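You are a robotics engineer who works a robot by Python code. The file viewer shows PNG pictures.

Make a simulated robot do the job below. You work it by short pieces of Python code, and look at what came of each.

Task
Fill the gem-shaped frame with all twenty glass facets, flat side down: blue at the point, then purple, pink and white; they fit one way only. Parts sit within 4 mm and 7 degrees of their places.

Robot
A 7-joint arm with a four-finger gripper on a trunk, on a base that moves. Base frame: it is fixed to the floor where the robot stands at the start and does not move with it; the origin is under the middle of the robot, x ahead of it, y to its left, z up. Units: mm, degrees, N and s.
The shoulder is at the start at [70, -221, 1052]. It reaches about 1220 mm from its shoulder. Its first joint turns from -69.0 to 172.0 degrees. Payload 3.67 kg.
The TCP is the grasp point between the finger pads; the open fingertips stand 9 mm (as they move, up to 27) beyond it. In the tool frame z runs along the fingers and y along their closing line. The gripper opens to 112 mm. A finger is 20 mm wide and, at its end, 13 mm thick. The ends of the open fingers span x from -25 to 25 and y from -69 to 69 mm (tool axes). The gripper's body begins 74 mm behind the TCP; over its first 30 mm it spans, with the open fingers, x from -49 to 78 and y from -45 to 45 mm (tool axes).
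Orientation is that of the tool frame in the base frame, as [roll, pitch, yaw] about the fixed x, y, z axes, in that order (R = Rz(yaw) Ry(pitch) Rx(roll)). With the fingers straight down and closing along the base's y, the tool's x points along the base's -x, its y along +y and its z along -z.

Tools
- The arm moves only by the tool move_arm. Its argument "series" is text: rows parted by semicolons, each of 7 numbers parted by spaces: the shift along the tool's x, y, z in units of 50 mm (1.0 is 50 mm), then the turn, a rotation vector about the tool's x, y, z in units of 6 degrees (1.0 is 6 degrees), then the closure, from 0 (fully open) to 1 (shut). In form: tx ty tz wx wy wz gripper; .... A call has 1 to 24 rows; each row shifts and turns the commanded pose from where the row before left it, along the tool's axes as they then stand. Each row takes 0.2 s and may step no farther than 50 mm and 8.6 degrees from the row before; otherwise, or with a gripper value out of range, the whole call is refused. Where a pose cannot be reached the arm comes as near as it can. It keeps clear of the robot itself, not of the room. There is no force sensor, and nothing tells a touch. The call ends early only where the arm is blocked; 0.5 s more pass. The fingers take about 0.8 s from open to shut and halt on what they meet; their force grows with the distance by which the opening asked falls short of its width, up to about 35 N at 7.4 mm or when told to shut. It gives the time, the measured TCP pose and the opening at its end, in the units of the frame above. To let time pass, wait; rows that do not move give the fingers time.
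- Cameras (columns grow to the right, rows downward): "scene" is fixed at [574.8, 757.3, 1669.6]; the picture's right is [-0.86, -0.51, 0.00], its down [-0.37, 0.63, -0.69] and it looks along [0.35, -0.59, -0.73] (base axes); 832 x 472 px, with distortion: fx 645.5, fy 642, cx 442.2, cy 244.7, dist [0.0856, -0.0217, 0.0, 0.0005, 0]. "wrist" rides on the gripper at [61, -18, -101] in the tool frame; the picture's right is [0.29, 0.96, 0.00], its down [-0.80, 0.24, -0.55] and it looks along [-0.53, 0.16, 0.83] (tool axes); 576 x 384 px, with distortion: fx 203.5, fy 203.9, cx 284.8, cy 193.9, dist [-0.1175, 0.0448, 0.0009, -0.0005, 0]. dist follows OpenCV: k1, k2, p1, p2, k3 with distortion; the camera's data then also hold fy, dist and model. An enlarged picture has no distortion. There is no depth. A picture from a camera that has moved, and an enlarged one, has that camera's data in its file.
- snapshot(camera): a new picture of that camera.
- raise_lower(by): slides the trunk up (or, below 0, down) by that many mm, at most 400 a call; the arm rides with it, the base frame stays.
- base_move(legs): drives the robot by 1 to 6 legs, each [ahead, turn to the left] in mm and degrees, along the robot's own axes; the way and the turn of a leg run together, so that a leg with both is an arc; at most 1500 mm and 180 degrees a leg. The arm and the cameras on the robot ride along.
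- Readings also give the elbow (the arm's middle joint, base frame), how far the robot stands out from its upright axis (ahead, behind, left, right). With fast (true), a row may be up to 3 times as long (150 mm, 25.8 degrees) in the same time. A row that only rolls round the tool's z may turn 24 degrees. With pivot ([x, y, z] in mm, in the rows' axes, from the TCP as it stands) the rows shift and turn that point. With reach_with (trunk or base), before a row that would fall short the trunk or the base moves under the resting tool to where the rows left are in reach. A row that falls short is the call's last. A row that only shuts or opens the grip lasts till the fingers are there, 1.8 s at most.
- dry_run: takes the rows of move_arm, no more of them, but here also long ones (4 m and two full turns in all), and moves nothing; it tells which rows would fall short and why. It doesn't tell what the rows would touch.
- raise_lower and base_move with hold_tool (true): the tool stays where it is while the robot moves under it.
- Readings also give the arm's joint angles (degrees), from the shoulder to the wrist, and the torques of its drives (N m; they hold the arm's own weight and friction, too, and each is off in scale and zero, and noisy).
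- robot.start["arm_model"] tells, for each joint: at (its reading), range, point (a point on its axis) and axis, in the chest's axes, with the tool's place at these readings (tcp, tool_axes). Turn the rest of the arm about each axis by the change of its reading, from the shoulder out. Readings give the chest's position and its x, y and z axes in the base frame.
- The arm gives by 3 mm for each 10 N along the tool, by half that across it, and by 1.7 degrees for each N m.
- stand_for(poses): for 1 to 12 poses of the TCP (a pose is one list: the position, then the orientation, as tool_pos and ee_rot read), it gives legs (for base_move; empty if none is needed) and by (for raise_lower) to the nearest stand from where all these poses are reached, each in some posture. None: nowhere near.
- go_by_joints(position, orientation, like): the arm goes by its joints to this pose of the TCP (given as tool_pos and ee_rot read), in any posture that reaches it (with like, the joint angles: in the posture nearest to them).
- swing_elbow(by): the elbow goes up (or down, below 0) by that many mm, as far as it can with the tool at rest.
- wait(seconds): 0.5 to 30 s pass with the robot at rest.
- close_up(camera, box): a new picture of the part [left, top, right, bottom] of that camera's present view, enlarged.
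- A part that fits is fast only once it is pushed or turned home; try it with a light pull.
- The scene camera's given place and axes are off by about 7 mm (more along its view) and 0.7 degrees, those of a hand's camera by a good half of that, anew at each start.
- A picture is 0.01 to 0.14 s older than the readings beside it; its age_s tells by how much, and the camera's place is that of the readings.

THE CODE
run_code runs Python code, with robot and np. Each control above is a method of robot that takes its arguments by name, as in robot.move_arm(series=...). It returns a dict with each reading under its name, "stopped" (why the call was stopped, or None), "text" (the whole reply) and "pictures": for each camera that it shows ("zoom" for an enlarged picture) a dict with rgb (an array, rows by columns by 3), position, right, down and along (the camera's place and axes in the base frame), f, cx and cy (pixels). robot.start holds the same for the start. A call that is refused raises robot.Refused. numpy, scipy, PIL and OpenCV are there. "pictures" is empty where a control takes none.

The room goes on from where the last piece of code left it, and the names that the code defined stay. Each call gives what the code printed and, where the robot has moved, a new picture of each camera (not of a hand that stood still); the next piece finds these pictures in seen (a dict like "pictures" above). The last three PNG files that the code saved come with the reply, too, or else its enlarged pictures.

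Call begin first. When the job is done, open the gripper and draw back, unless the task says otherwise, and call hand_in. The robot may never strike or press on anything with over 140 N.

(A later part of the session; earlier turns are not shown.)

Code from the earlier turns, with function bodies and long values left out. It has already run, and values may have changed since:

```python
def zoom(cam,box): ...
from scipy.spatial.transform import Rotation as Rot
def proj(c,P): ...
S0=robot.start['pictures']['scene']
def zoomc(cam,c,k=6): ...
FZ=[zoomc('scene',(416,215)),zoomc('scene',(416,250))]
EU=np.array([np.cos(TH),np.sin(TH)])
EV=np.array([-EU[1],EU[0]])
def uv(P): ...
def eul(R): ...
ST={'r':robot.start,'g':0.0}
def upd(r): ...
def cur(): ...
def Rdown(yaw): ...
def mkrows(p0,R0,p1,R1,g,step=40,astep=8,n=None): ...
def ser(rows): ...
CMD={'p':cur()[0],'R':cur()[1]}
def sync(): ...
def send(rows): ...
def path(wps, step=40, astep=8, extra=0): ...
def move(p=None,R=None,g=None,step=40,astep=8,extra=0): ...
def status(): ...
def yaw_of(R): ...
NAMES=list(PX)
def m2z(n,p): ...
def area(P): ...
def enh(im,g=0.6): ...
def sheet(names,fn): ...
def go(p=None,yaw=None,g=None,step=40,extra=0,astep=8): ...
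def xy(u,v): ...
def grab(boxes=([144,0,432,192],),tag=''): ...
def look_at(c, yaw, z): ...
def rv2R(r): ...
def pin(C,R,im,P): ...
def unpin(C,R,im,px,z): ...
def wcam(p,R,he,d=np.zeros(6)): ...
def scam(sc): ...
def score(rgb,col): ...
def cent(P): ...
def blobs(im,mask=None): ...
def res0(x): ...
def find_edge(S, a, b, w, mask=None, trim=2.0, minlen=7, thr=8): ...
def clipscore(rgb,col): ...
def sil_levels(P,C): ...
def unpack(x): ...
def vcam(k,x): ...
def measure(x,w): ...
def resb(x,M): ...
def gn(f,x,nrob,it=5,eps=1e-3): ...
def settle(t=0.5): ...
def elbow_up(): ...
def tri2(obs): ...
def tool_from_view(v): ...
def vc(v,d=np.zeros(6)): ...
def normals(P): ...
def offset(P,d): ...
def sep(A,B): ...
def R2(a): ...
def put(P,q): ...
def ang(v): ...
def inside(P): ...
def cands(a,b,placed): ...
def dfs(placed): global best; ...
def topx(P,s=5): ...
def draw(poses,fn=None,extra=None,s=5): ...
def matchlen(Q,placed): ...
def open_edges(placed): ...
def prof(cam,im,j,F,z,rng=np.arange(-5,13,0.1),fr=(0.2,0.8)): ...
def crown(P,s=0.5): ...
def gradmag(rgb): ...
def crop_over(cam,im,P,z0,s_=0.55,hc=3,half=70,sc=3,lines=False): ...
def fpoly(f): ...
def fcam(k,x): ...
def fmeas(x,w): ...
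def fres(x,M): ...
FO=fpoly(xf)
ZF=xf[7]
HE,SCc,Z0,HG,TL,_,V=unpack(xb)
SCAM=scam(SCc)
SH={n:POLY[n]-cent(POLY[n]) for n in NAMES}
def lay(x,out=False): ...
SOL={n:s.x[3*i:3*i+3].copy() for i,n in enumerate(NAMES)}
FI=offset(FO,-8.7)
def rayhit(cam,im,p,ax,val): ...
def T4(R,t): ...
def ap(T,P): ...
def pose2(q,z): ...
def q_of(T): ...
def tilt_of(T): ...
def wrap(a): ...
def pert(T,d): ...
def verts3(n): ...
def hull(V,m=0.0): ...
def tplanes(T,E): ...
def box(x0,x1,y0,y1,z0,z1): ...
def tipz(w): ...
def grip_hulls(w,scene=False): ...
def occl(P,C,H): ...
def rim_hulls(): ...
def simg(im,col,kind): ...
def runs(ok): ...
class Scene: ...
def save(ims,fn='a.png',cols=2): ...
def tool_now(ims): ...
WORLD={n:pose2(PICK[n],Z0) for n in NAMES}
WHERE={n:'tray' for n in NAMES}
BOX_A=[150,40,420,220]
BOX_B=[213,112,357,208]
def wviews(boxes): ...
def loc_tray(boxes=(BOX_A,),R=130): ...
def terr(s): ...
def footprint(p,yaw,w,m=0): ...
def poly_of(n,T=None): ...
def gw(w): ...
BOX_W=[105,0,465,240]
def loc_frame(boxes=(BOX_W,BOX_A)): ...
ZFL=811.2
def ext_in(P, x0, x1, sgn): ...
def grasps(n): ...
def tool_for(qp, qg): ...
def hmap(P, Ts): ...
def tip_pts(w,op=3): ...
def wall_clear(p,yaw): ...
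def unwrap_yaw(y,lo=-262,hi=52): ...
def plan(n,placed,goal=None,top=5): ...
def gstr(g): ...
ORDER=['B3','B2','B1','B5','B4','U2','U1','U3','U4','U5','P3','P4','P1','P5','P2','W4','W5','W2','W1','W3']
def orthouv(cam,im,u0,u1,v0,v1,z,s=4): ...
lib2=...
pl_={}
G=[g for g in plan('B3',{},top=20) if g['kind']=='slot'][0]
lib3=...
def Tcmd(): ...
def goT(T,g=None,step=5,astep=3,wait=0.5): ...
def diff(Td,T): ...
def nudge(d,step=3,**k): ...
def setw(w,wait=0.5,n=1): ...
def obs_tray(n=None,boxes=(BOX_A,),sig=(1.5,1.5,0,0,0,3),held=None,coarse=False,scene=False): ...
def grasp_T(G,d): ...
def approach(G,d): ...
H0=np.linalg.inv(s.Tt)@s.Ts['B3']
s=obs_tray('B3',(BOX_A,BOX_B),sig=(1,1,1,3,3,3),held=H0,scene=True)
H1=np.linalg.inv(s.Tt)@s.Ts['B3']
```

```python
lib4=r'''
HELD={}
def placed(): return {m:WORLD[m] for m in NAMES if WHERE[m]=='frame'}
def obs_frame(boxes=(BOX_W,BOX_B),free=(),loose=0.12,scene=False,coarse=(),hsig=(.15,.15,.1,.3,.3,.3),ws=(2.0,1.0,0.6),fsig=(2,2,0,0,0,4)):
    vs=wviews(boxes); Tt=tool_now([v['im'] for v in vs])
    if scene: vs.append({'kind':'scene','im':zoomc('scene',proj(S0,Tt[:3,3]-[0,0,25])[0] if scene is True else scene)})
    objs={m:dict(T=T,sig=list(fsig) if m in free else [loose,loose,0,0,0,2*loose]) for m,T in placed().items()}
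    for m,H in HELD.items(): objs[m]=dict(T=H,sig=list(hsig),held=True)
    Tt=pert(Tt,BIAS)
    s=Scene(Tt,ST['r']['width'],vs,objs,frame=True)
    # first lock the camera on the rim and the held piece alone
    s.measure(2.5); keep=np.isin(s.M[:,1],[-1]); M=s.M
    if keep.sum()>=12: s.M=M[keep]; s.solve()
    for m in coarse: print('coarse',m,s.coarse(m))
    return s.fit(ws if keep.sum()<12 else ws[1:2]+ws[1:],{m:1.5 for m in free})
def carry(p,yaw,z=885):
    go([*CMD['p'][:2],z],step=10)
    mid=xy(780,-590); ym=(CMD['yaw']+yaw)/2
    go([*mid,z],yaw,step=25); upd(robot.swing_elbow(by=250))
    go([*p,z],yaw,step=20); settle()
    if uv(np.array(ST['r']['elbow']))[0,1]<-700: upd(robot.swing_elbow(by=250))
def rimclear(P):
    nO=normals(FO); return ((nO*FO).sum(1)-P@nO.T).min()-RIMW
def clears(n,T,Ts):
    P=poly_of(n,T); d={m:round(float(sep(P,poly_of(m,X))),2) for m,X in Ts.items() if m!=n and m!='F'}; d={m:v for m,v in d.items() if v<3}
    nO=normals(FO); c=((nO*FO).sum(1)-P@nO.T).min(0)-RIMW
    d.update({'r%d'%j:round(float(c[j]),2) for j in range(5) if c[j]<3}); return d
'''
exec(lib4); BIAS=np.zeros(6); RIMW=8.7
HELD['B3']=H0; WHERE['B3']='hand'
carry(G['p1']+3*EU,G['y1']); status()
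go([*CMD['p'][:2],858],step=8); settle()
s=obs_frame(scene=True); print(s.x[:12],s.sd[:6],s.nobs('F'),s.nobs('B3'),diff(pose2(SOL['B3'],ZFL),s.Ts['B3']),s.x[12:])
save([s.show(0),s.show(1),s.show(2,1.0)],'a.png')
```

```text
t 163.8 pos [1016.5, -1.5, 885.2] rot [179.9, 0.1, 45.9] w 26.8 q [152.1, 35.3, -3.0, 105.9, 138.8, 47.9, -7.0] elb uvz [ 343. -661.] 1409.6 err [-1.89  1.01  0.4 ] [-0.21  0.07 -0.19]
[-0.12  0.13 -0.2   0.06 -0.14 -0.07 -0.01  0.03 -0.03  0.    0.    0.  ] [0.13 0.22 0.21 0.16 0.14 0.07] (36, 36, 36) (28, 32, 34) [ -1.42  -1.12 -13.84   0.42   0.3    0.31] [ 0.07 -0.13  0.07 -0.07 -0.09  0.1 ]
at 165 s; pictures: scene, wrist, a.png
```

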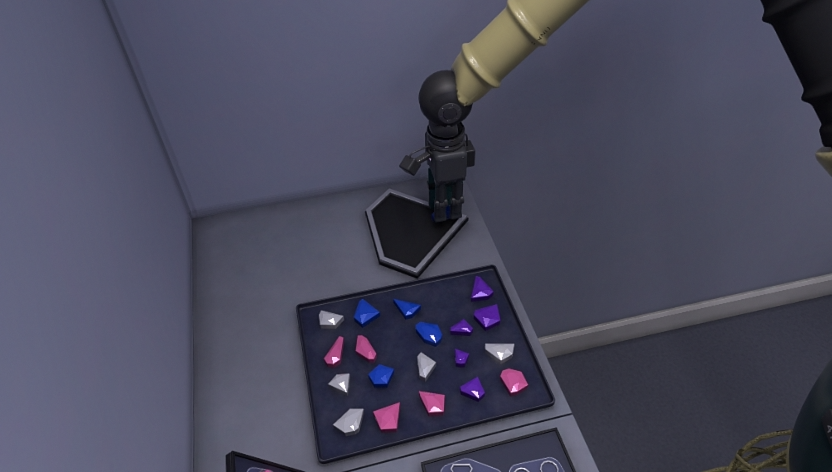

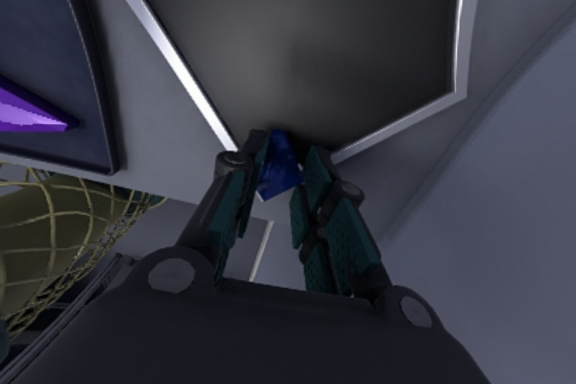

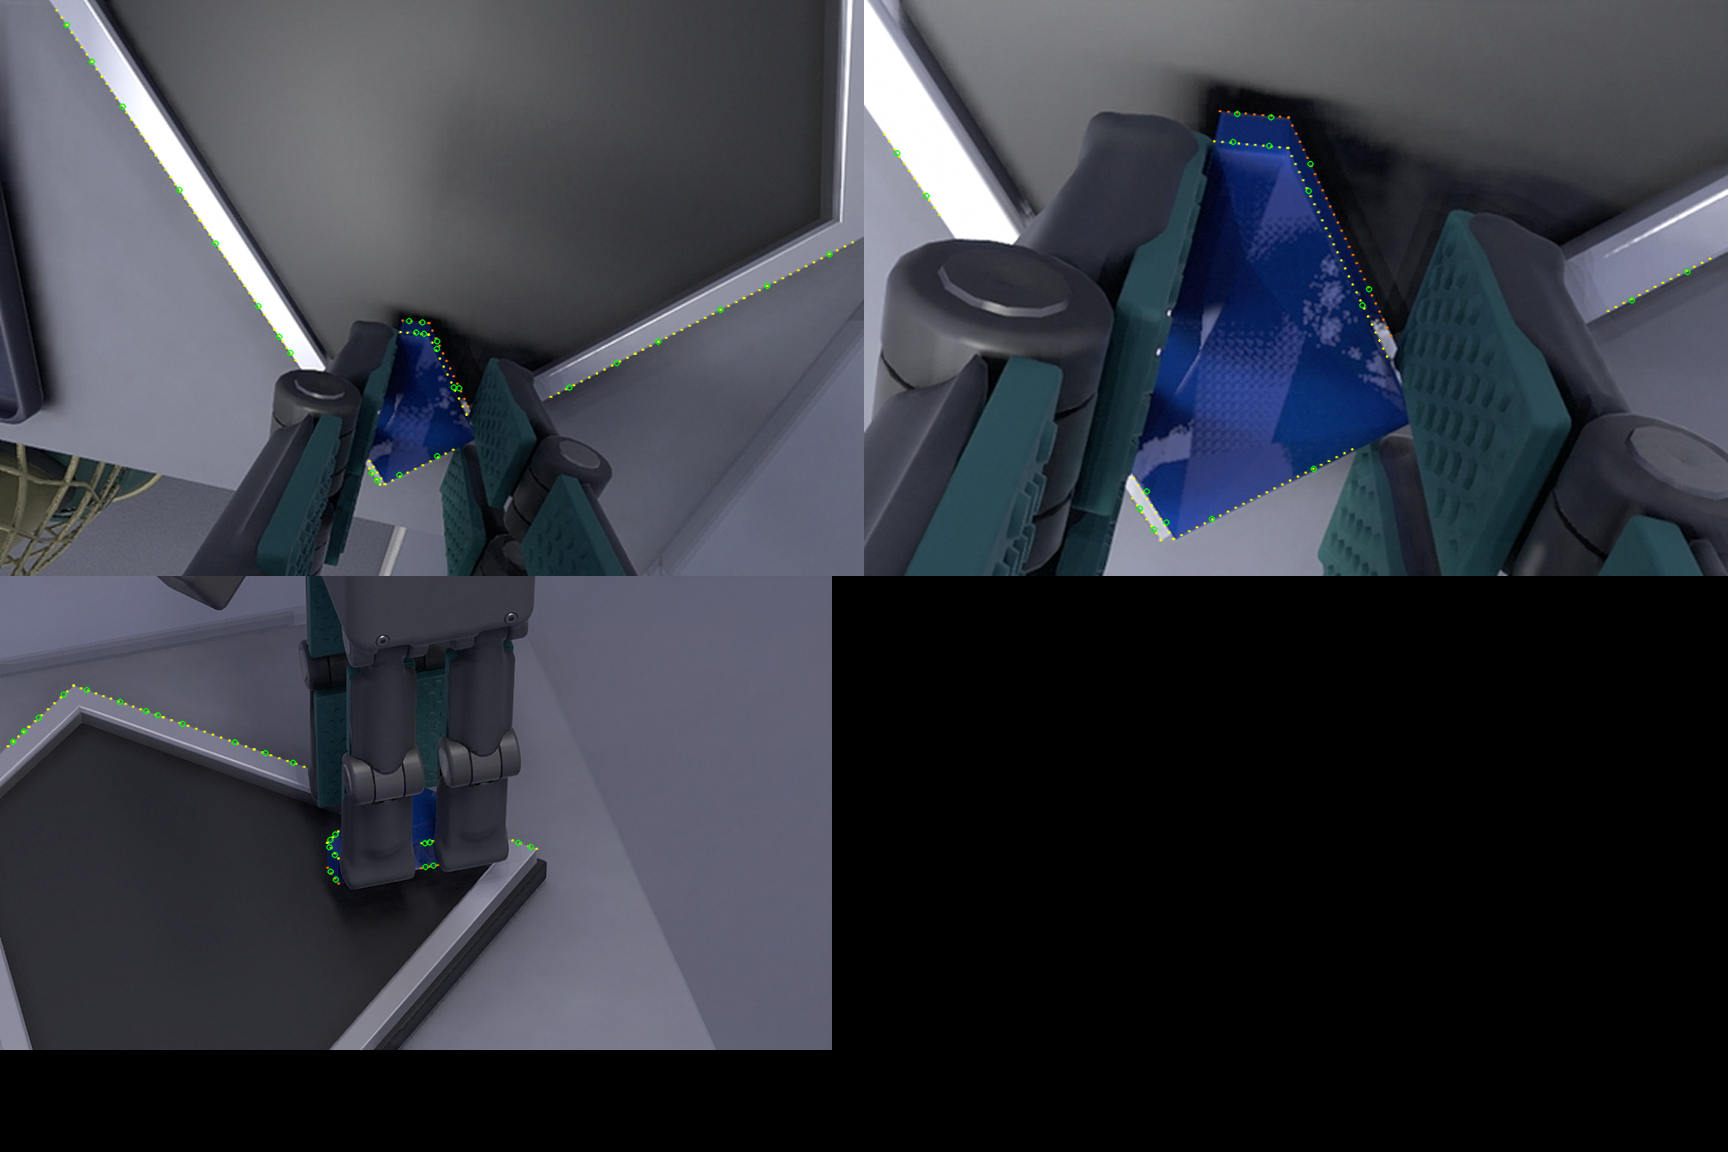

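```python
BOX_L=[24,0,312,192]; BOX_R=[264,0,552,192]
B3X=(BOX_L,BOX_R,BOX_B)
def servo(n,Tg,tol=0.35,ztol=0.5,atol=0.5,maxit=8,boxes=B3X,gain=0.9,scene=False,free=(),verbose=True):
    for i in range(maxit+1):
        s=obs_frame(boxes,scene=scene,free=free); e=diff(Tg,s.Ts[n])
        if verbose: print('  e',e,'h %.1f'%(s.Ts[n][2,3]-ZFL),clears(n,s.Ts[n],s.Ts),s.nobs('F')[0],s.nobs(n))
        if (np.linalg.norm(e[:2])<tol and abs(e[2])<ztol and abs(e[5])<atol) or i==maxit: break
        D=pert(s.Ts[n],e*gain*[1,1,1,0.7,0.7,1])@np.linalg.inv(s.Ts[n]); nudge(diff(D@s.Tt,s.Tt),step=2)
    return s
def off(q,d,h): return pose2(np.r_[q[:2]+d,q[2]],ZFL+h)
s=servo('B3',off(SOL['B3'],3.5*EU,7),tol=0.8,ztol=1)
s=servo('B3',off(SOL['B3'],3*EU,1.2),tol=0.8,ztol=0.6)
s=servo('B3',off(SOL['B3'],0*EU,0.8),tol=0.35,ztol=0.6,maxit=4)
save([s.show(0),s.show(1),s.show(2)],'b.png')
```

```text
e [ 0.96  1.24 -7.07  0.21  0.26  0.44] h 14.1 {'r0': 1.68, 'r4': 1.84} 24 (26, 28, 28)
  e [ 0.08  1.63 -0.79  0.36  0.15 -0.16] h 7.8 {'r0': 1.26, 'r4': 2.85} 25 (26, 28, 28)
  e [ 0.28 -1.23 -1.22  0.1  -0.12  0.21] h 8.2 {'r4': 2.51} 26 (26, 28, 28)
  e [-0.41 -0.5  -0.12  0.08 -0.17  0.16] h 7.1 {} 26 (26, 28, 28)
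  e [-0.75 -0.85 -5.92  0.1  -0.17  0.15] h 7.1 {} 26 (26, 28, 28)
  e [ 0.1   0.82 -0.08  0.04 -0.22 -0.58] h 1.3 {'r0': 1.57, 'r4': 2.52} 22 (27, 28, 28)
  e [-0.08  0.04  0.34 -0.44  0.14  0.02] h 0.9 {'r0': 2.57, 'r4': 2.62} 22 (28, 28, 28)
  e [-2.2  -2.11 -0.07 -0.43  0.15  0.06] h 0.9 {'r0': 2.57, 'r4': 2.63} 22 (28, 28, 28)
  e [ 0.58  0.01 -0.59  0.43  0.02 -0.03] h 1.4 {'r0': 0.63, 'r4': -0.08} 26 (26, 28, 28)
  e [-0.66 -0.62  0.43 -0.27  0.17 -0.06] h 0.4 {'r0': 1.16, 'r4': 1.15} 26 (28, 28, 28)
  e [-0.19 -0.01  0.1   0.27 -0.01 -0.08] h 0.7 {'r0': 0.57, 'r4': 0.69} 26 (26, 28, 28)
at 175 s; pictures: scene, wrist, b.png
```

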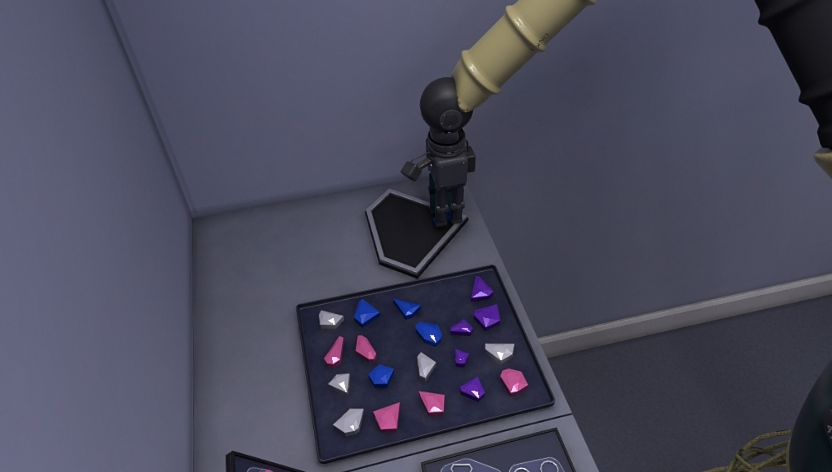

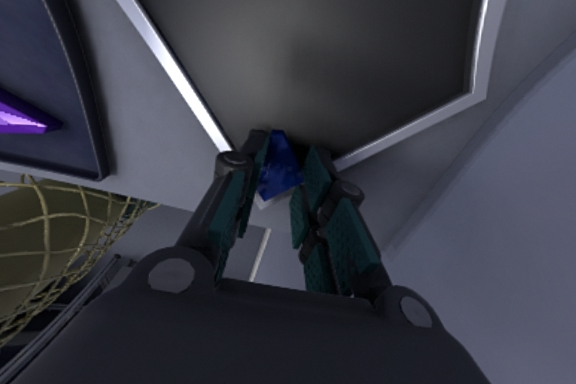

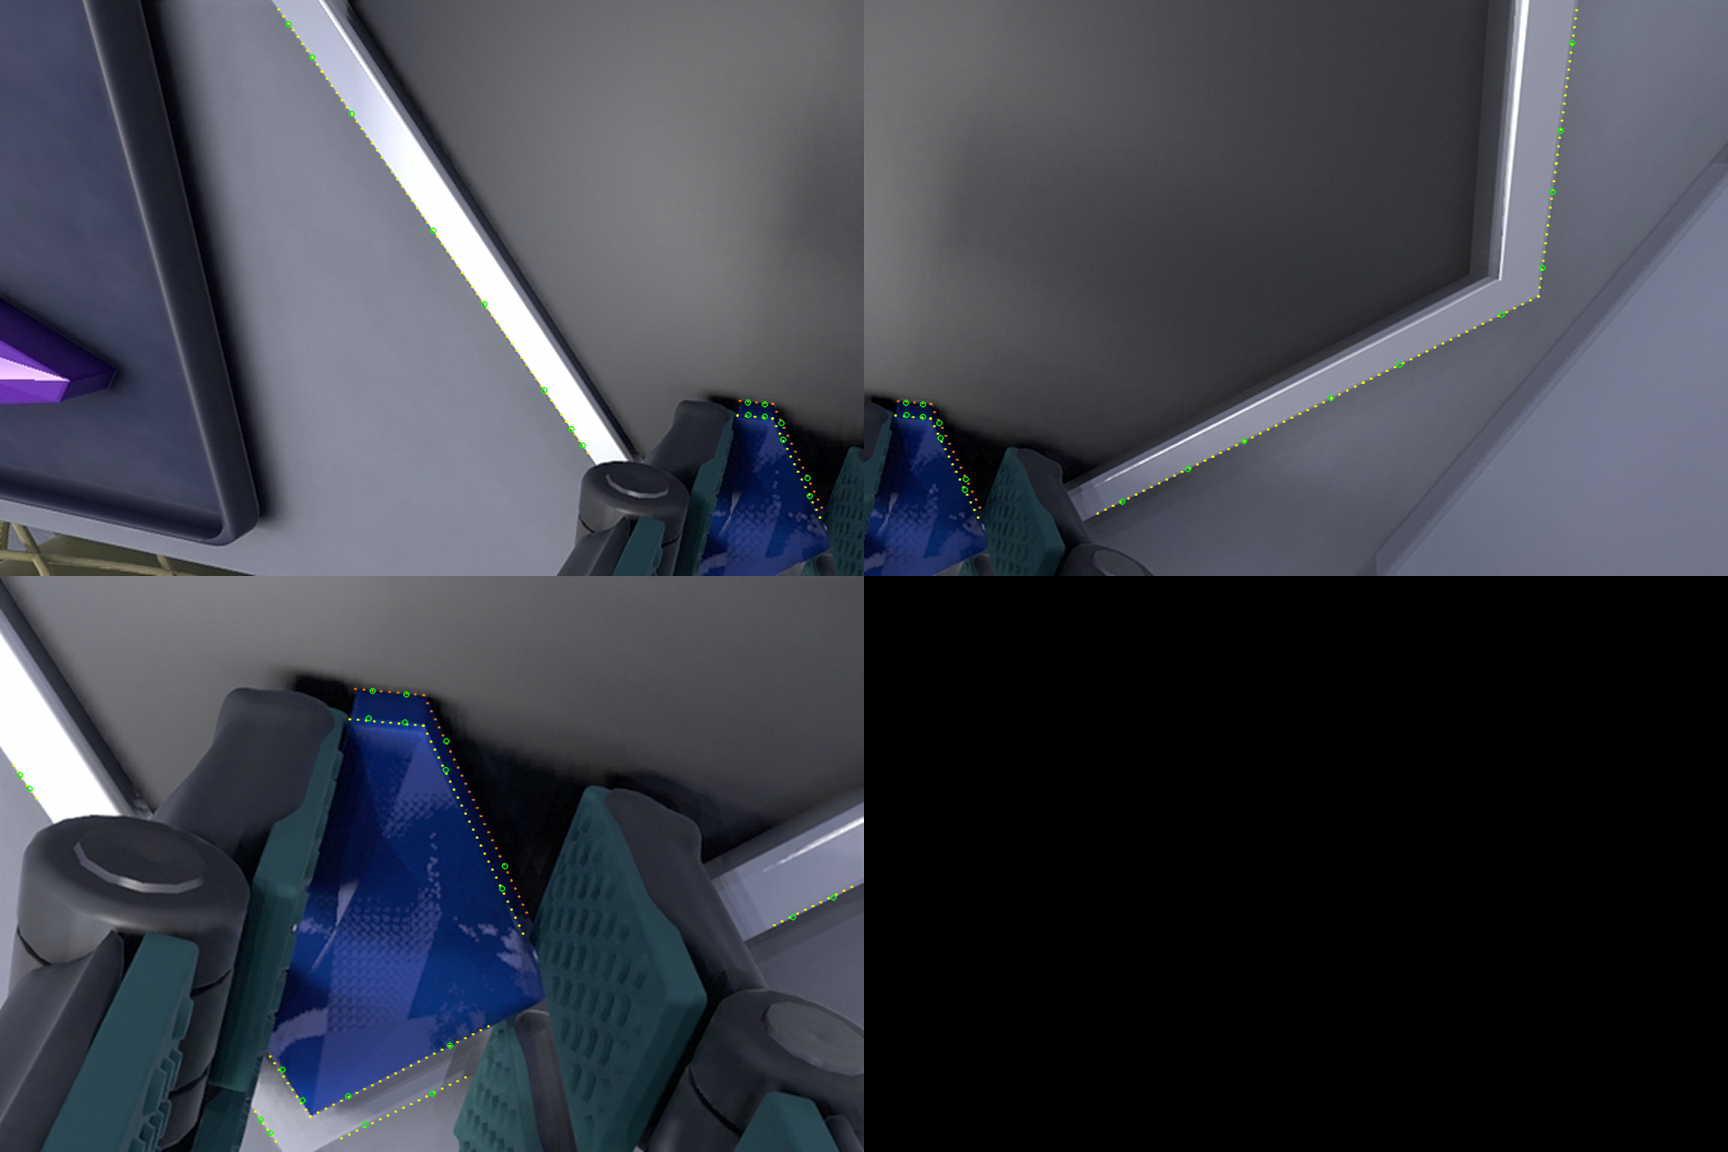

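```python
for i in range(3):
    nudge(np.r_[-0.9*EU,0],step=1); s=obs_frame(B3X,hsig=(.5,.5,.2,1,1,1),scene=True)
    print(terr(s),diff(pose2(SOL['B3'],ZFL),s.Ts['B3']),clears('B3',s.Ts['B3'],{}),s.x[6:9],s.x[12:],ST['r']['width'])
```

```text
[-0.81 -0.56  0.39 -0.24  0.04 -0.04] [ 0.57  0.13 -0.54  0.29 -0.56 -0.32] {'r0': 0.39, 'r4': -0.03} [-0.06  0.02 -0.02] [-0.21 -0.05  0.23  0.37 -0.53 -0.28] 26.8
[-0.42 -0.03  0.64 -0.07 -0.15  0.01] [ 0.7   0.15 -0.79  0.22 -0.33 -0.27] {'r0': 0.39, 'r4': -0.17} [-0.05  0.02 -0.02] [-0.21 -0.04  0.23  0.27 -0.58 -0.17] 26.8
[ 0.07  0.6   1.2  -0.07 -0.29  0.1 ] [ 0.72  0.15 -1.34  0.27 -0.02 -0.34] {'r0': 0.37, 'r4': -0.18} [ 0.15  0.18 -0.03] [-0.18 -0.03  0.24  0.12 -0.49 -0.16] 26.8
at 177 s; pictures: scene, wrist, 368_zoom.png, 369_zoom.png, 370_zoom.png
```

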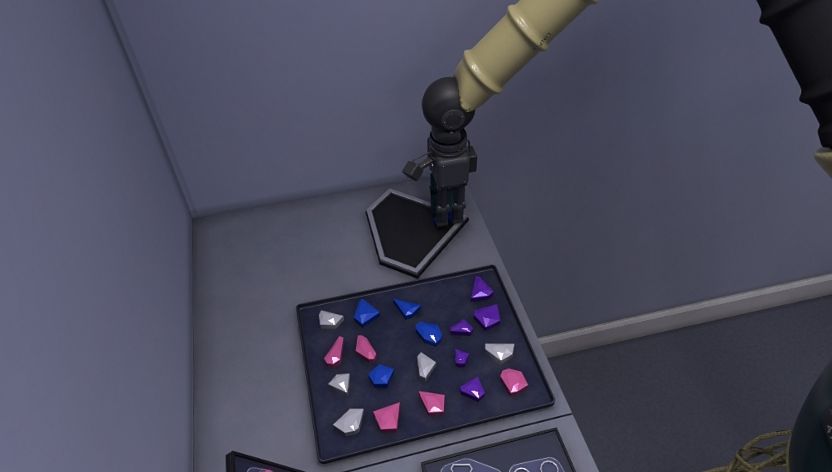

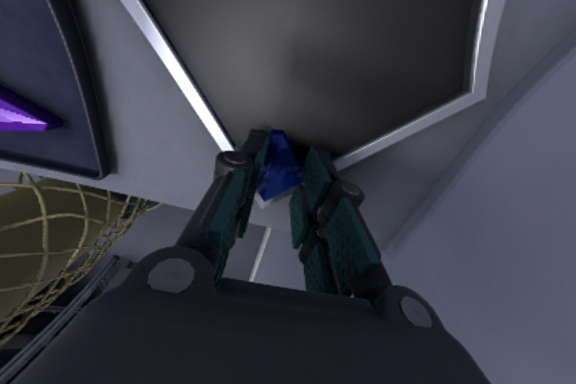

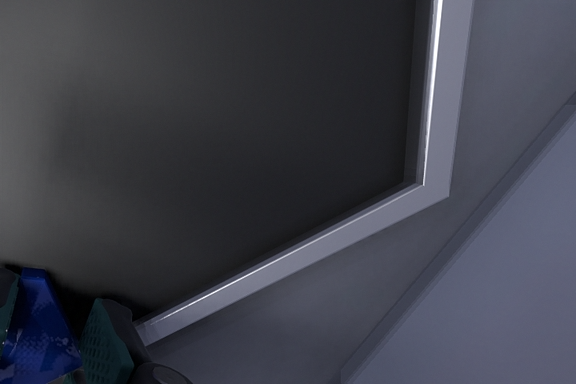

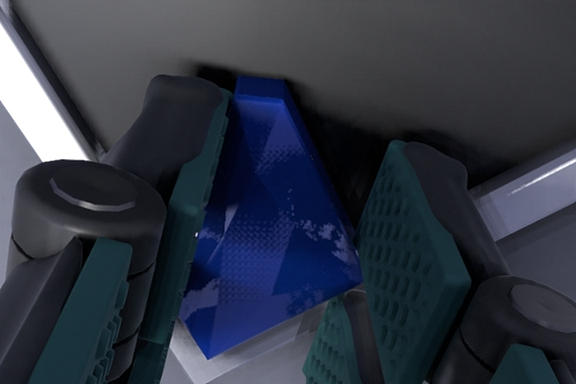

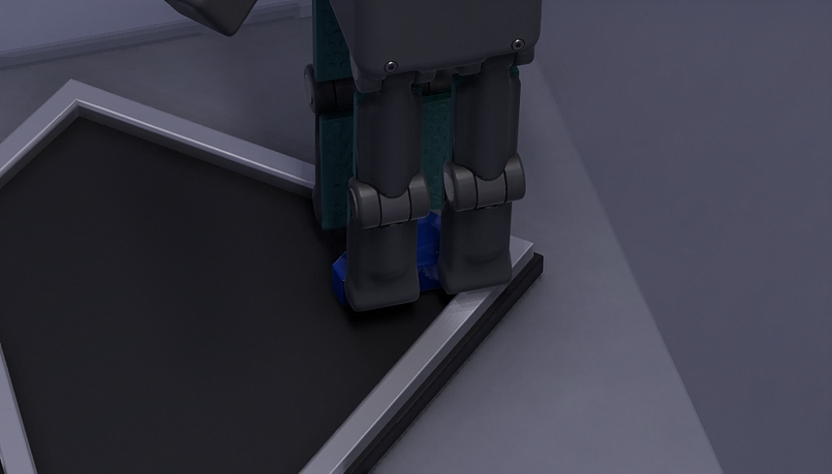

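```python
RIMW=8.8
nudge(np.r_[1.7*EU,-0.3],step=1); s=obs_frame(B3X); print(diff(pose2(SOL['B3'],ZFL),s.Ts['B3']),clears('B3',s.Ts['B3'],{}))
def release(n,s,G,up=25):
    q=q_of(s.Ts[n]); setw(G['wo']+3 if G['wo']>G['w']+1 else G['w']+3.5,wait=0.6); del HELD[n]; WORLD[n]=pose2(q,ZFL); WHERE[n]='frame'
    s2=obs_frame(B3X,free=(n,),fsig=(1.5,1.5,1,2,2,3)); print('released',diff(s2.Ts[n],WORLD[n]),s2.sdo(n),s2.nobs(n))
    nudge([0,0,up],step=6); return s2
def inspect(c,yaw=None,z=880,free=(),boxes=None,fsig=(2,2,0,0,0,4),commit=True,coarse=(),loose=0.3,scene=True):
    yaw=CMD['yaw'] if yaw is None else yaw
    p=look_at(c,yaw,z)
    while wall_clear(np.array(p),yaw)<15: p=np.r_[p[:2]+3*EV,z]
    if CMD['p'][2]<870: go([*CMD['p'][:2],875],step=8)
    go(p,yaw,step=20); settle()
    cam=wcam(*cur(),HE); im0={'f':203.5,'cx':284.8,'cy':193.9}; q=pin(*cam,im0,np.array([[*c,ZFL+HG]]))[0]
    x0=int(np.clip(q[0]-80,0,416)); y0=int(np.clip(q[1]-53,0,278))
    s=obs_frame(boxes or (BOX_L,BOX_R,[x0,y0,x0+160,y0+106]),free=free,fsig=fsig,coarse=coarse,loose=loose,scene=(proj(S0,[*c,ZFL])[0] if scene else False))
    for m in placed():
        d=q_of(s.Ts[m])-q_of(WORLD[m]); d[2]=wrap(d[2]); dn=q_of(s.Ts[m])-SOL[m]
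        if m in free or np.linalg.norm(d[:2])>0.25: print(m,'moved',d,'off uv',uv(dn[None,:2])[0],round(wrap(dn[2]),1),'h %.2f tilt %.1f'%(s.Ts[m][2,3]-ZFL,tilt_of(s.Ts[m])),s.nobs(m),clears(m,s.Ts[m],s.Ts))
    if commit:
        for m in placed(): WORLD[m]=pose2(q_of(s.Ts[m]),ZFL)
    print('cam corr',s.x[:6],'scene',s.x[6:9])
    return s
release('B3',s,G)
s=inspect(SOL['B3'][:2],free=('B3',),fsig=(2,2,1,2,2,4))
save([s.show(0),s.show(1),s.show(2),s.show(3,1.0)],'c.png')
```

```text
[ 0.48  0.04 -1.85  0.27 -0.02 -0.15] {'r0': 0.44, 'r4': -0.06}
released [-0.53 -0.38 -0.87 -2.13  0.24 -0.07] [0.11 0.21 0.34 0.64 0.36 0.15] (36, 38, 38)
Traceback (most recent call last):
  File "code47", line 25, in <module>
    s=inspect(SOL['B3'][:2],free=('B3',),fsig=(2,2,1,2,2,4))
  File "code47", line 16, in inspect
    s=obs_frame(boxes or (BOX_L,BOX_R,[x0,y0,x0+160,y0+106]),free=free,fsig=fsig,coarse=coarse,loose=loose,scene=(proj(S0,[*c,ZFL])[0] if scene else False))
ValueError: The truth value of an array with more than one element is ambiguous. Use a.any() or a.all()
at 183 s; pictures: scene, wrist, 387_zoom.png, 388_zoom.png, 389_zoom.png
```

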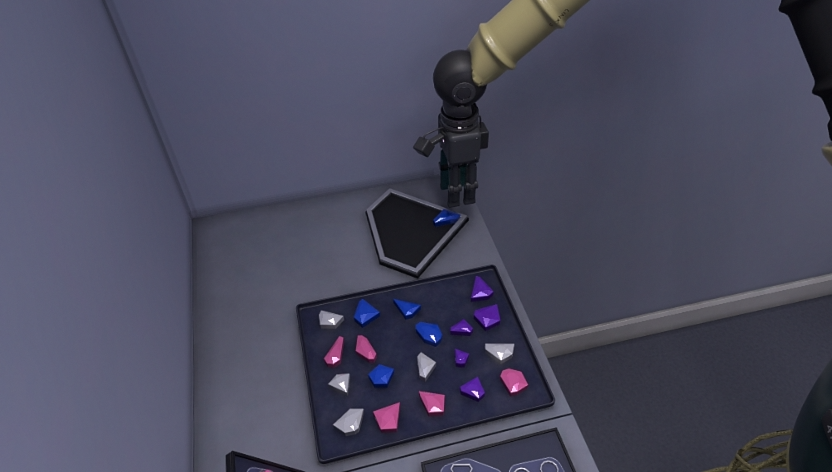

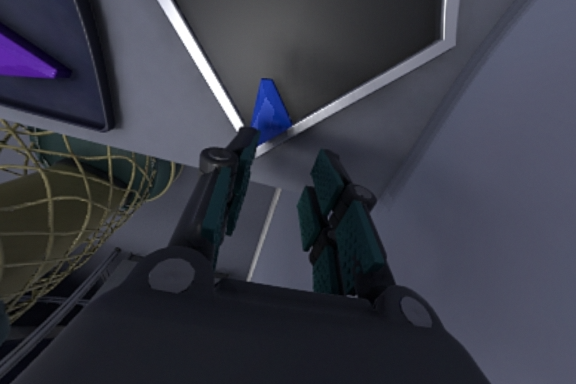

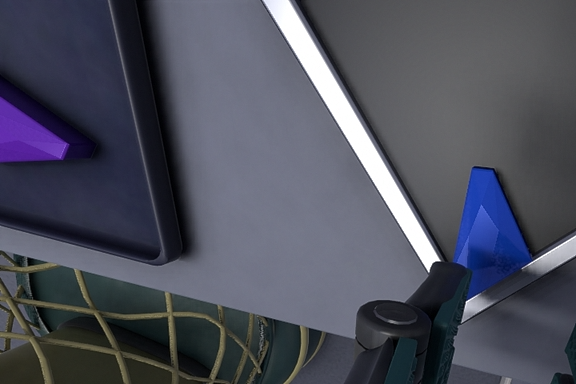

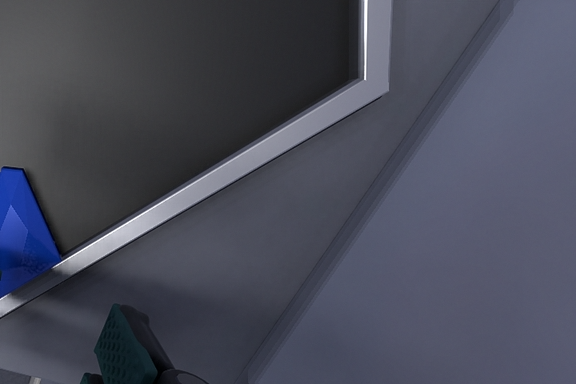

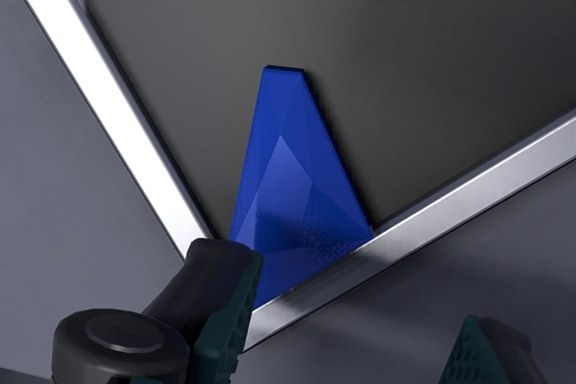

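```python
lib4=lib4.replace("if scene: vs.append","if scene is not False: vs.append"); H_=HELD; exec(lib4); HELD=H_
def frame_meas(im):
    x=np.zeros(3); c=FO.mean(0); S=im['rgb'].astype(np.float32).mean(2)
    for w in(4,1.5,0.8):
        F=(FO-c)@R2(x[2]).T+c+x[:2]; A=[];b=[]; N=normals(F)
        for j in range(3):
            for a0 in np.arange(0.02,0.9,0.16):
                E=F[j]+np.array([[a0],[a0+0.15]])*(F[(j+1)%5]-F[j]); ab=pin(*SCAM,im,np.c_[E,[ZF]*2])
                m=find_edge(S,ab[0],ab[1],w*im['f']/1150,None,thr=2)
                if m is None: continue
                for P in unpin(*SCAM,im,m[0],ZF)[:,:2]:
                    r_=P-c; A.append([*N[j],np.radians(1)*(r_[0]*N[j][1]-r_[1]*N[j][0])]); b.append((P-F[j])@N[j])
        A=np.array(A);b=np.array(b); d=np.zeros(3)
        for k in (2,1,.5,.2,.2,.2):
            wt=1/(1+((b-A@d)/k)**2)**2; d=np.linalg.solve(A.T@(A*wt[:,None])+1e-4*np.eye(3),A.T@(b*wt))
        x+=d
    return x,int((abs(b-A@d)<0.25).sum())
FBASE,nn=frame_meas(FZ[0]); print(FBASE,nn); FTOT=np.zeros(3)
def track_frame(commit=True):
    global FO,FI,FTOT
    x,nn=frame_meas(zoom('scene',[350,178,489,257])); x=x-FBASE; print('frame shift',x,nn)
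    if commit and nn>=24 and (np.linalg.norm(x[:2])>0.2 or abs(x[2])>0.1):
        c=FO.mean(0); f=lambda P:(P-c)@R2(x[2]).T+c+x[:2]
        FO=f(FO); FI=offset(FO,-RIMW); FTOT=FTOT+x
        for m in NAMES:
            SOL[m]=np.r_[f(SOL[m][:2]),SOL[m][2]+x[2]]
            if WHERE[m]=='frame': q=q_of(WORLD[m]); WORLD[m]=pose2(np.r_[f(q[:2]),q[2]+x[2]],ZFL)
go(None,None,gw(90))
s=inspect(SOL['B3'][:2],free=('B3',),fsig=(2,2,1,2,2,4))
track_frame(False)
save([s.show(0),s.show(1),s.show(2),s.show(3,1.0)],'c.png')
```

```text
[ 0.08 -0.08 -0.04] 36
B3 moved [ 0.04 -0.35 -0.1 ] off uv [-0.59  0.04] 0.0 h -0.72 tilt 1.1 (29, 30, 30) {'r0': 0.12, 'r4': -0.03}
cam corr [ 1.46  0.73  1.59  0.08 -0.07  0.2 ] scene [0.11 0.13 0.01]
frame shift [-0.44 -0.64 -0.15] 36
at 185 s; pictures: scene, wrist, c.png
```

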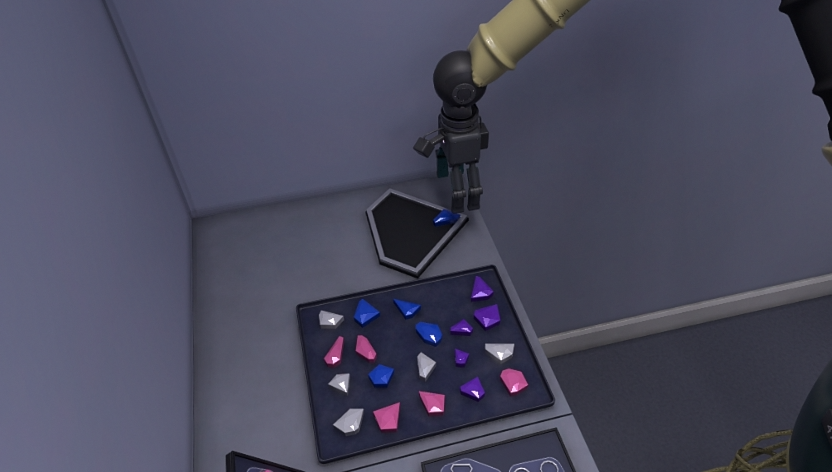

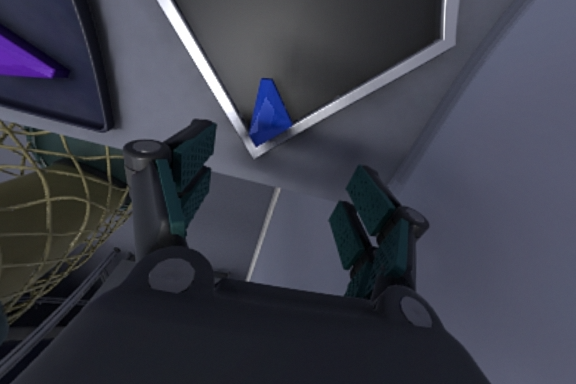

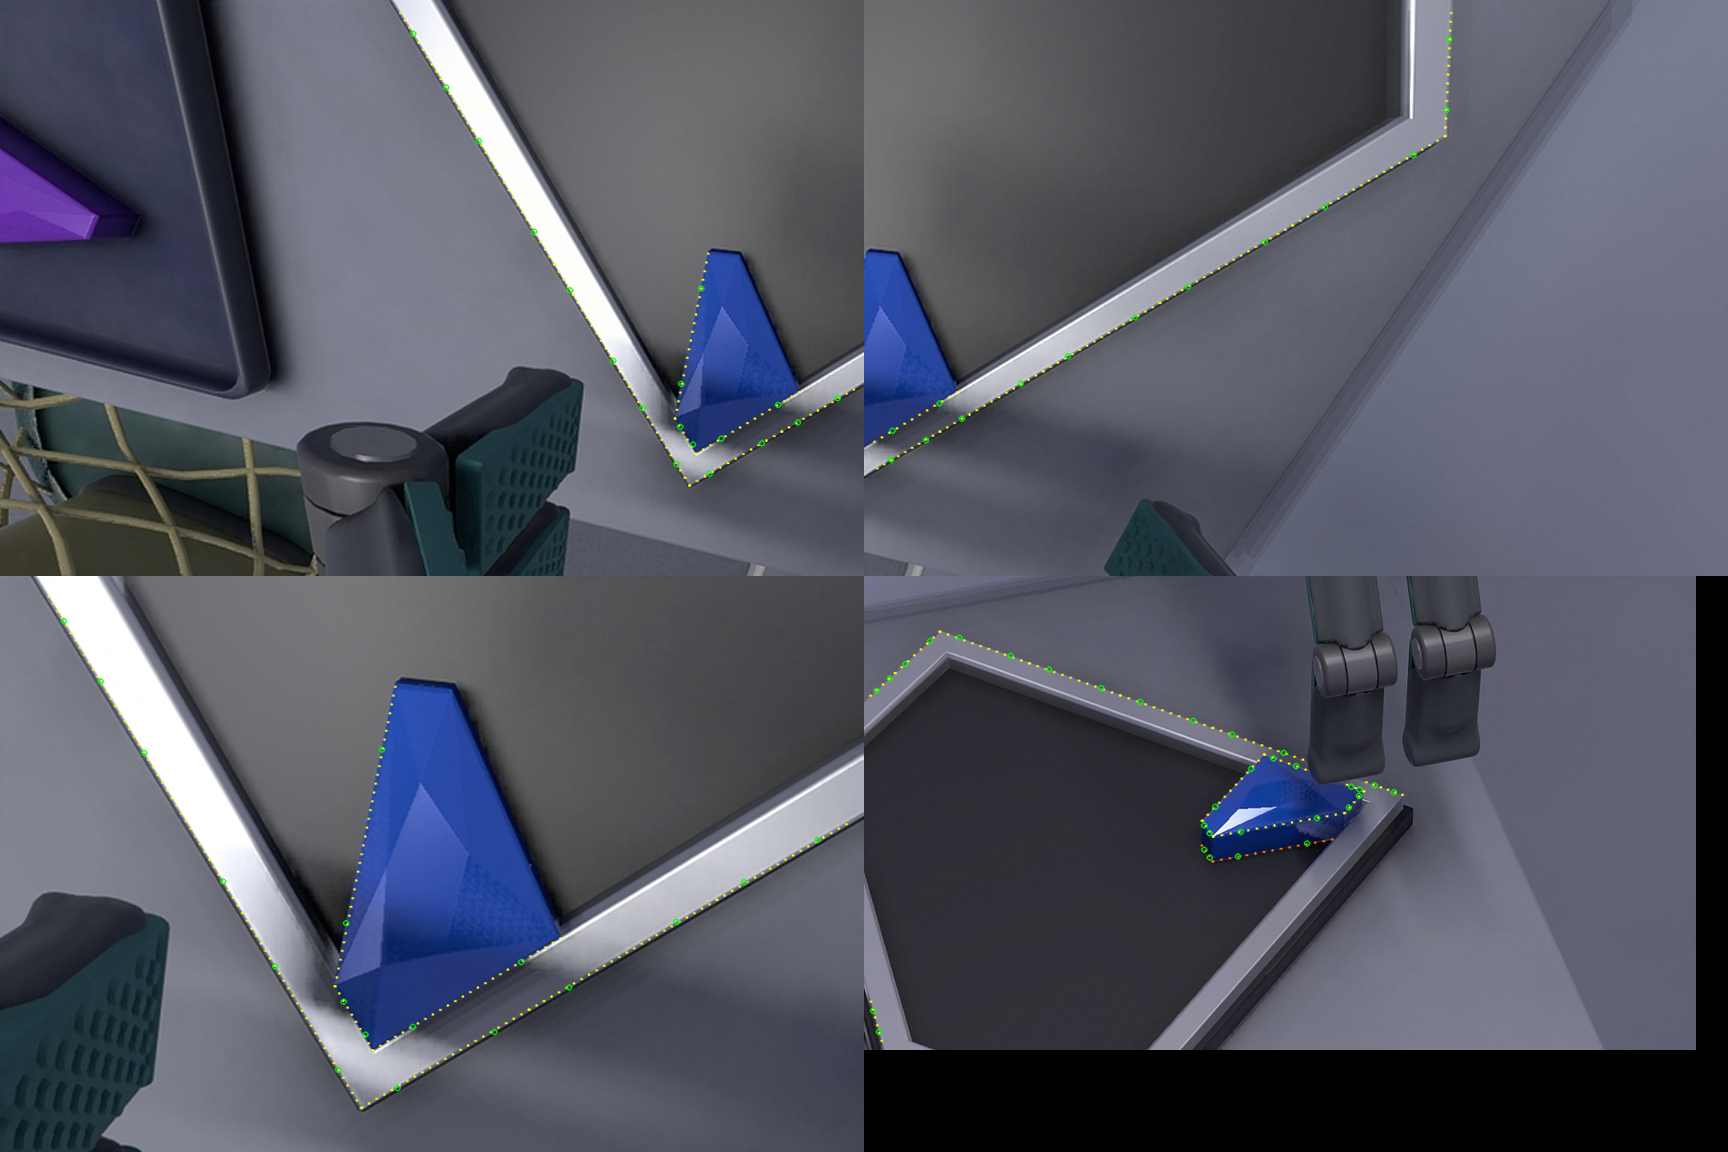

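```python
track_frame()
s=inspect(SOL['B3'][:2],free=('B3',),fsig=(2,2,1,2,2,4))
lib5=r'''
from scipy.optimize import minimize
SHRINK=0.011
def solc(n):
    apex=offset(FO,-RIMW-0.3)[0]; q=SOL[n].copy(); eu=R2(FTOT[2])@EU
    q[:2]=apex+(1-SHRINK)*(q[:2]-0.35*eu-apex); return q
def allclear(n,q,Ts,rim=True):
    P=put(SH[n],q); c=[sep(P,poly_of(m,T)) for m,T in Ts.items() if m not in(n,'F') and np.linalg.norm(T[:2,3]-q[:2])<65]
    nO=normals(FO); return np.r_[c,((nO*FO).sum(1)-P@nO.T).min(0)-RIMW if rim else [99]]
def goal_for(n,Ts,q0=None,cl=0.4):
    q0=solc(n) if q0 is None else q0
    f=lambda d: d[0]**2+d[1]**2+(d[2]*0.35)**2+40*(np.maximum(cl-allclear(n,q0+d,Ts),0)**2).sum()
    r=minimize(f,np.zeros(3),method='Nelder-Mead',options=dict(initial_simplex=np.vstack([np.zeros(3),np.eye(3)*0.6]),xatol=0.02,fatol=1e-3)); return q0+r.x
def escape(n,q,Ts,rim,L=3.5):
    A=np.radians(np.arange(0,360,5)); D=np.c_[np.cos(A),np.sin(A)]; c=[allclear(n,q+np.r_[L*d,0],Ts,rim).min() for d in D]
    c=np.minimum(c,2.5)+1e-3*D@EU; i=int(np.argmax(c)); return L*D[i],c[i]
def hb_for(n,q,dv,Ts,G,m=0.7):
    H=HELD[n]; top=ZFL
    for t in(0,0.5,1):
        Tt=pose2(q+np.r_[t*dv,0],ZFL)@np.linalg.inv(H); P=tip_pts(G['w'],op=(G['wo']-G['w'])/2+2); top=max(top,hmap(ap(Tt,np.c_[P,np.full(len(P),tipz(G['w']))])[:,:2],Ts).max())
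    return max(0.8,top+m-ZFL-(H[2,3]-tipz(G['w'])))
def pick(G,d=3.8,sq=3.7):
    n=G['n']
    if CMD['p'][2]<880: go([*CMD['p'][:2],885],step=8)
    if uv(CMD['p'])[0,1]<-600: go([*xy(780,-590),885],step=25)
    go([*G['p0'],885],None,gw(G['wo']+6.5),step=30); upd(robot.swing_elbow(by=250)); go(None,G['y0']); go([*G['p0'],858],step=8); settle()
    track_frame(); s=approach(G,d)
    setw(G['w']-sq,n=3); s=obs_tray(n,(BOX_A,BOX_B),sig=(2,2,0.1,0.3,0.3,4)); H0=np.linalg.inv(s.Tt)@s.Ts[n]
    print('gripped w',ST['r']['width'],'plan',round(G['w'],1),'shift',diff(s.Ts[n],WORLD[n]),'depth %.1f'%(HG-H0[2,3]+tipz(G['w'])),s.nobs(n))
    ref=s.views[1]['im']; nudge([0,0,22],step=5)
    s=obs_tray(n,(BOX_A,BOX_B),sig=(.5,.5,.5,2,2,2),held=H0); H1=np.linalg.inv(s.Tt)@s.Ts[n]; print('lifted',diff(H1,H0),s.nobs(n),ST['r']['width'])
    HELD[n]=H0; WHERE[n]='hand'; ST['ref']=ref; return s
def hover(G,q0=None):
    n=G['n']; Ts=placed(); q=goal_for(n,Ts,q0); dv,c=escape(n,q,Ts,True); hb=hb_for(n,q,dv,Ts,G)
    if hb>6.2: dv,c=escape(n,q,Ts,False); hb=hb_for(n,q,dv,Ts,G)
    print('goal off nominal uv',uv((q-SOL[n])[None,:2])[0],round(q[2]-SOL[n][2],2),clears(n,pose2(q,ZFL),Ts),'hb %.1f'%hb,'escape uv',uv(dv[None])[0],round(c,2))
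    Tt=off(q,dv,18)@np.linalg.inv(HELD[n]); y=G['y1']+wrap(yaw_of(Tt[:3,:3])-G['y1']); assert wall_clear(Tt[:3,3],y)>3
    carry(Tt[:2,3],y); go([*Tt[:2,3],Tt[2,3]+2],step=6); settle(); status()
    s=servo(n,off(q,dv,17),tol=1.0,ztol=1.5,atol=0.6,maxit=3)
    return s,dict(q=q,dv=dv,hb=hb,c=c)
def fig(s,fn=None):
    global FIGN
    FIGN=globals().get('FIGN',0)+1
    save([s.show(i,1.25 if v['kind']=='wrist' else 0.865) for i,v in enumerate(s.views)],fn or 'f%03d.png'%FIGN)
'''
exec(lib5)
gs=plan('B2',placed(),top=6); [print(gstr(g)) for g in gs]
G=[g for g in gs if g['y1']>-150][0]; print(gstr(G))
s=pick(G); fig(s)
```

```text
frame shift [-0.44 -0.64 -0.15] 36
B3 moved [-0.    0.06 -0.12] off uv [-0.55  0.08] -0.1 h -0.60 tilt 0.7 (27, 30, 30) {'r0': 0.2, 'r4': -0.04}
cam corr [ 0.41 -0.84  0.82 -0.06  0.05  0.09] scene [-0.04  0.    0.03]
B2 e2 pad w28.0 m16.4 x-6 com3 span47 | yaw -165->-272 wall58 tray5.2 tip14.2 cost0.4
B2 e2 pad w28.0 m16.4 x6 com3 span47 | yaw 15->-92 wall95 tray5.2 tip14.2 cost0.4
B2 e2 pad w28.0 m14.4 x-8 com3 span45 | yaw -165->-272 wall57 tray6.9 tip14.2 cost0.7
B2 e2 pad w28.0 m14.4 x8 com3 span45 | yaw 15->-92 wall93 tray6.9 tip14.2 cost0.7
B2 e2 pad w28.0 m12.4 x-10 com3 span43 | yaw -165->-272 wall56 tray4.9 tip14.2 cost0.9
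B2 e2 pad w28.0 m12.4 x10 com3 span43 | yaw 15->-92 wall92 tray4.9 tip14.2 cost0.9
B2 e2 pad w28.0 m16.4 x6 com3 span47 | yaw 15->-92 wall95 tray5.2 tip14.2 cost0.4
frame shift [0.13 0.01 0.  ] 12
seen B2 (9, 10, 10) [-0.07  0.04  0.21]
 above [-1.41  1.27 -9.53  0.12 -0.14  0.4 ]
 at [-0.3  -0.05 -1.08  0.05 -0.23 -0.12]
 at [ 0.29 -0.11  0.16  0.39  0.53 -0.08]
 at [-0.17  0.31 -0.39 -0.09  0.22 -0.09]
 at [ 0.6   0.15  0.22  0.15 -0.29 -0.07]
gripped w 27.8 plan 28.0 shift [ 0.59  0.42 -0.02 -0.16 -0.18  0.2 ] depth 3.9 (16, 16, 16)
lifted [-0.07 -0.2   0.1   1.15 -0.39  0.48] (16, 16, 16) 27.8
at 207 s; pictures: scene, wrist, f001.png
```

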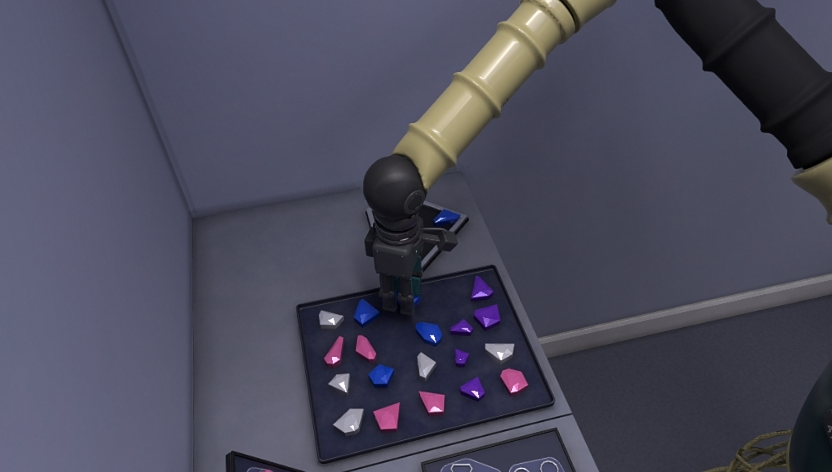

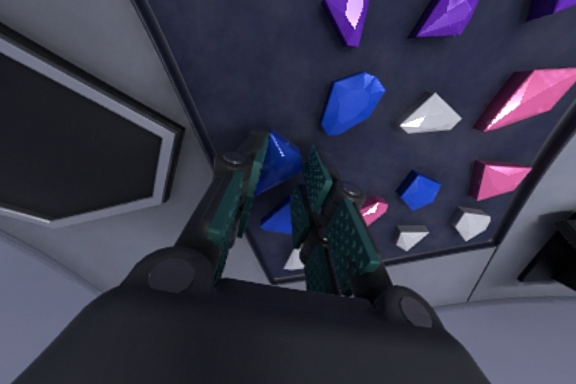

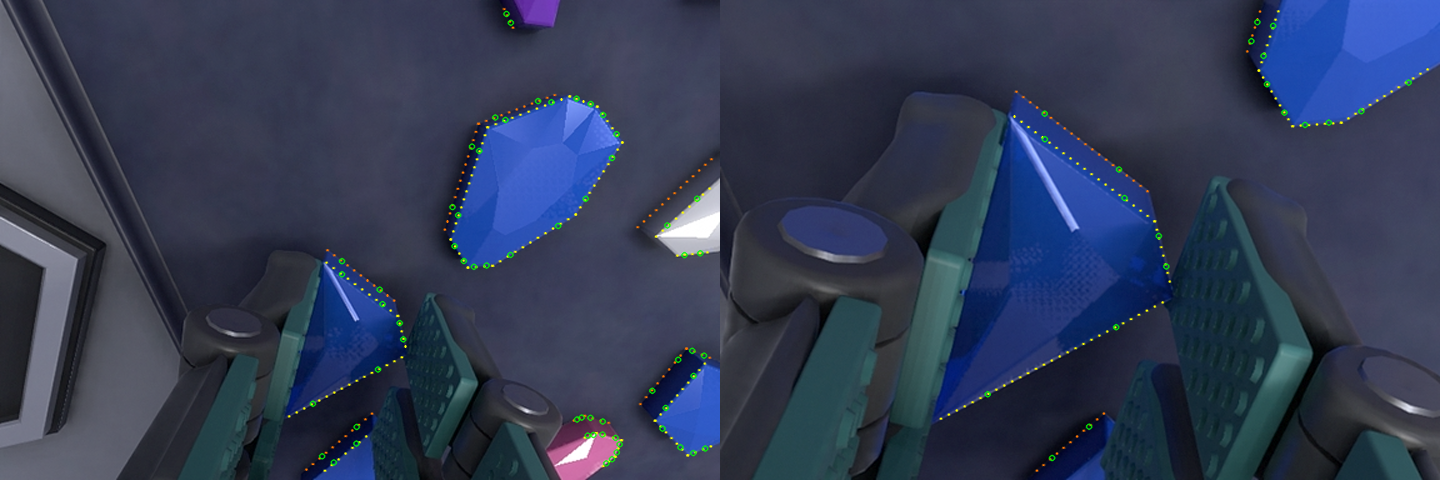

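```python
ZFL=810.8; WORLD['B3']=pose2(q_of(WORLD['B3']),ZFL)
s,PL=hover(G); fig(s)
```

```text
goal off nominal uv [-0.63 -0.35] -0.23 {'B3': 0.41, 'r4': 0.4} hb 7.9 escape uv [2.71 2.22] 2.5
t 216.8 pos [1006.7, 18.0, 864.7] rot [179.9, 0.2, 88.1] w 27.8 q [149.9, 33.6, -2.2, 107.2, 139.1, 44.9, -47.5] elb uvz [ 362. -653.] 1406.3 err [-1.24 -0.6   1.05] [-0.21 -0.19 -0.03]
  e [ 0.21  1.75 -3.97  0.56 -0.35 -0.1 ] h 21.0 {'B3': 1.49, 'r4': 0.4} 28 (21, 22, 24)
  e [0.54 0.14 0.62 0.28 0.02 0.06] h 16.4 {'B3': 2.85, 'r4': 0.04} 26 (21, 22, 24)
at 218 s; pictures: scene, wrist, f002.png
```

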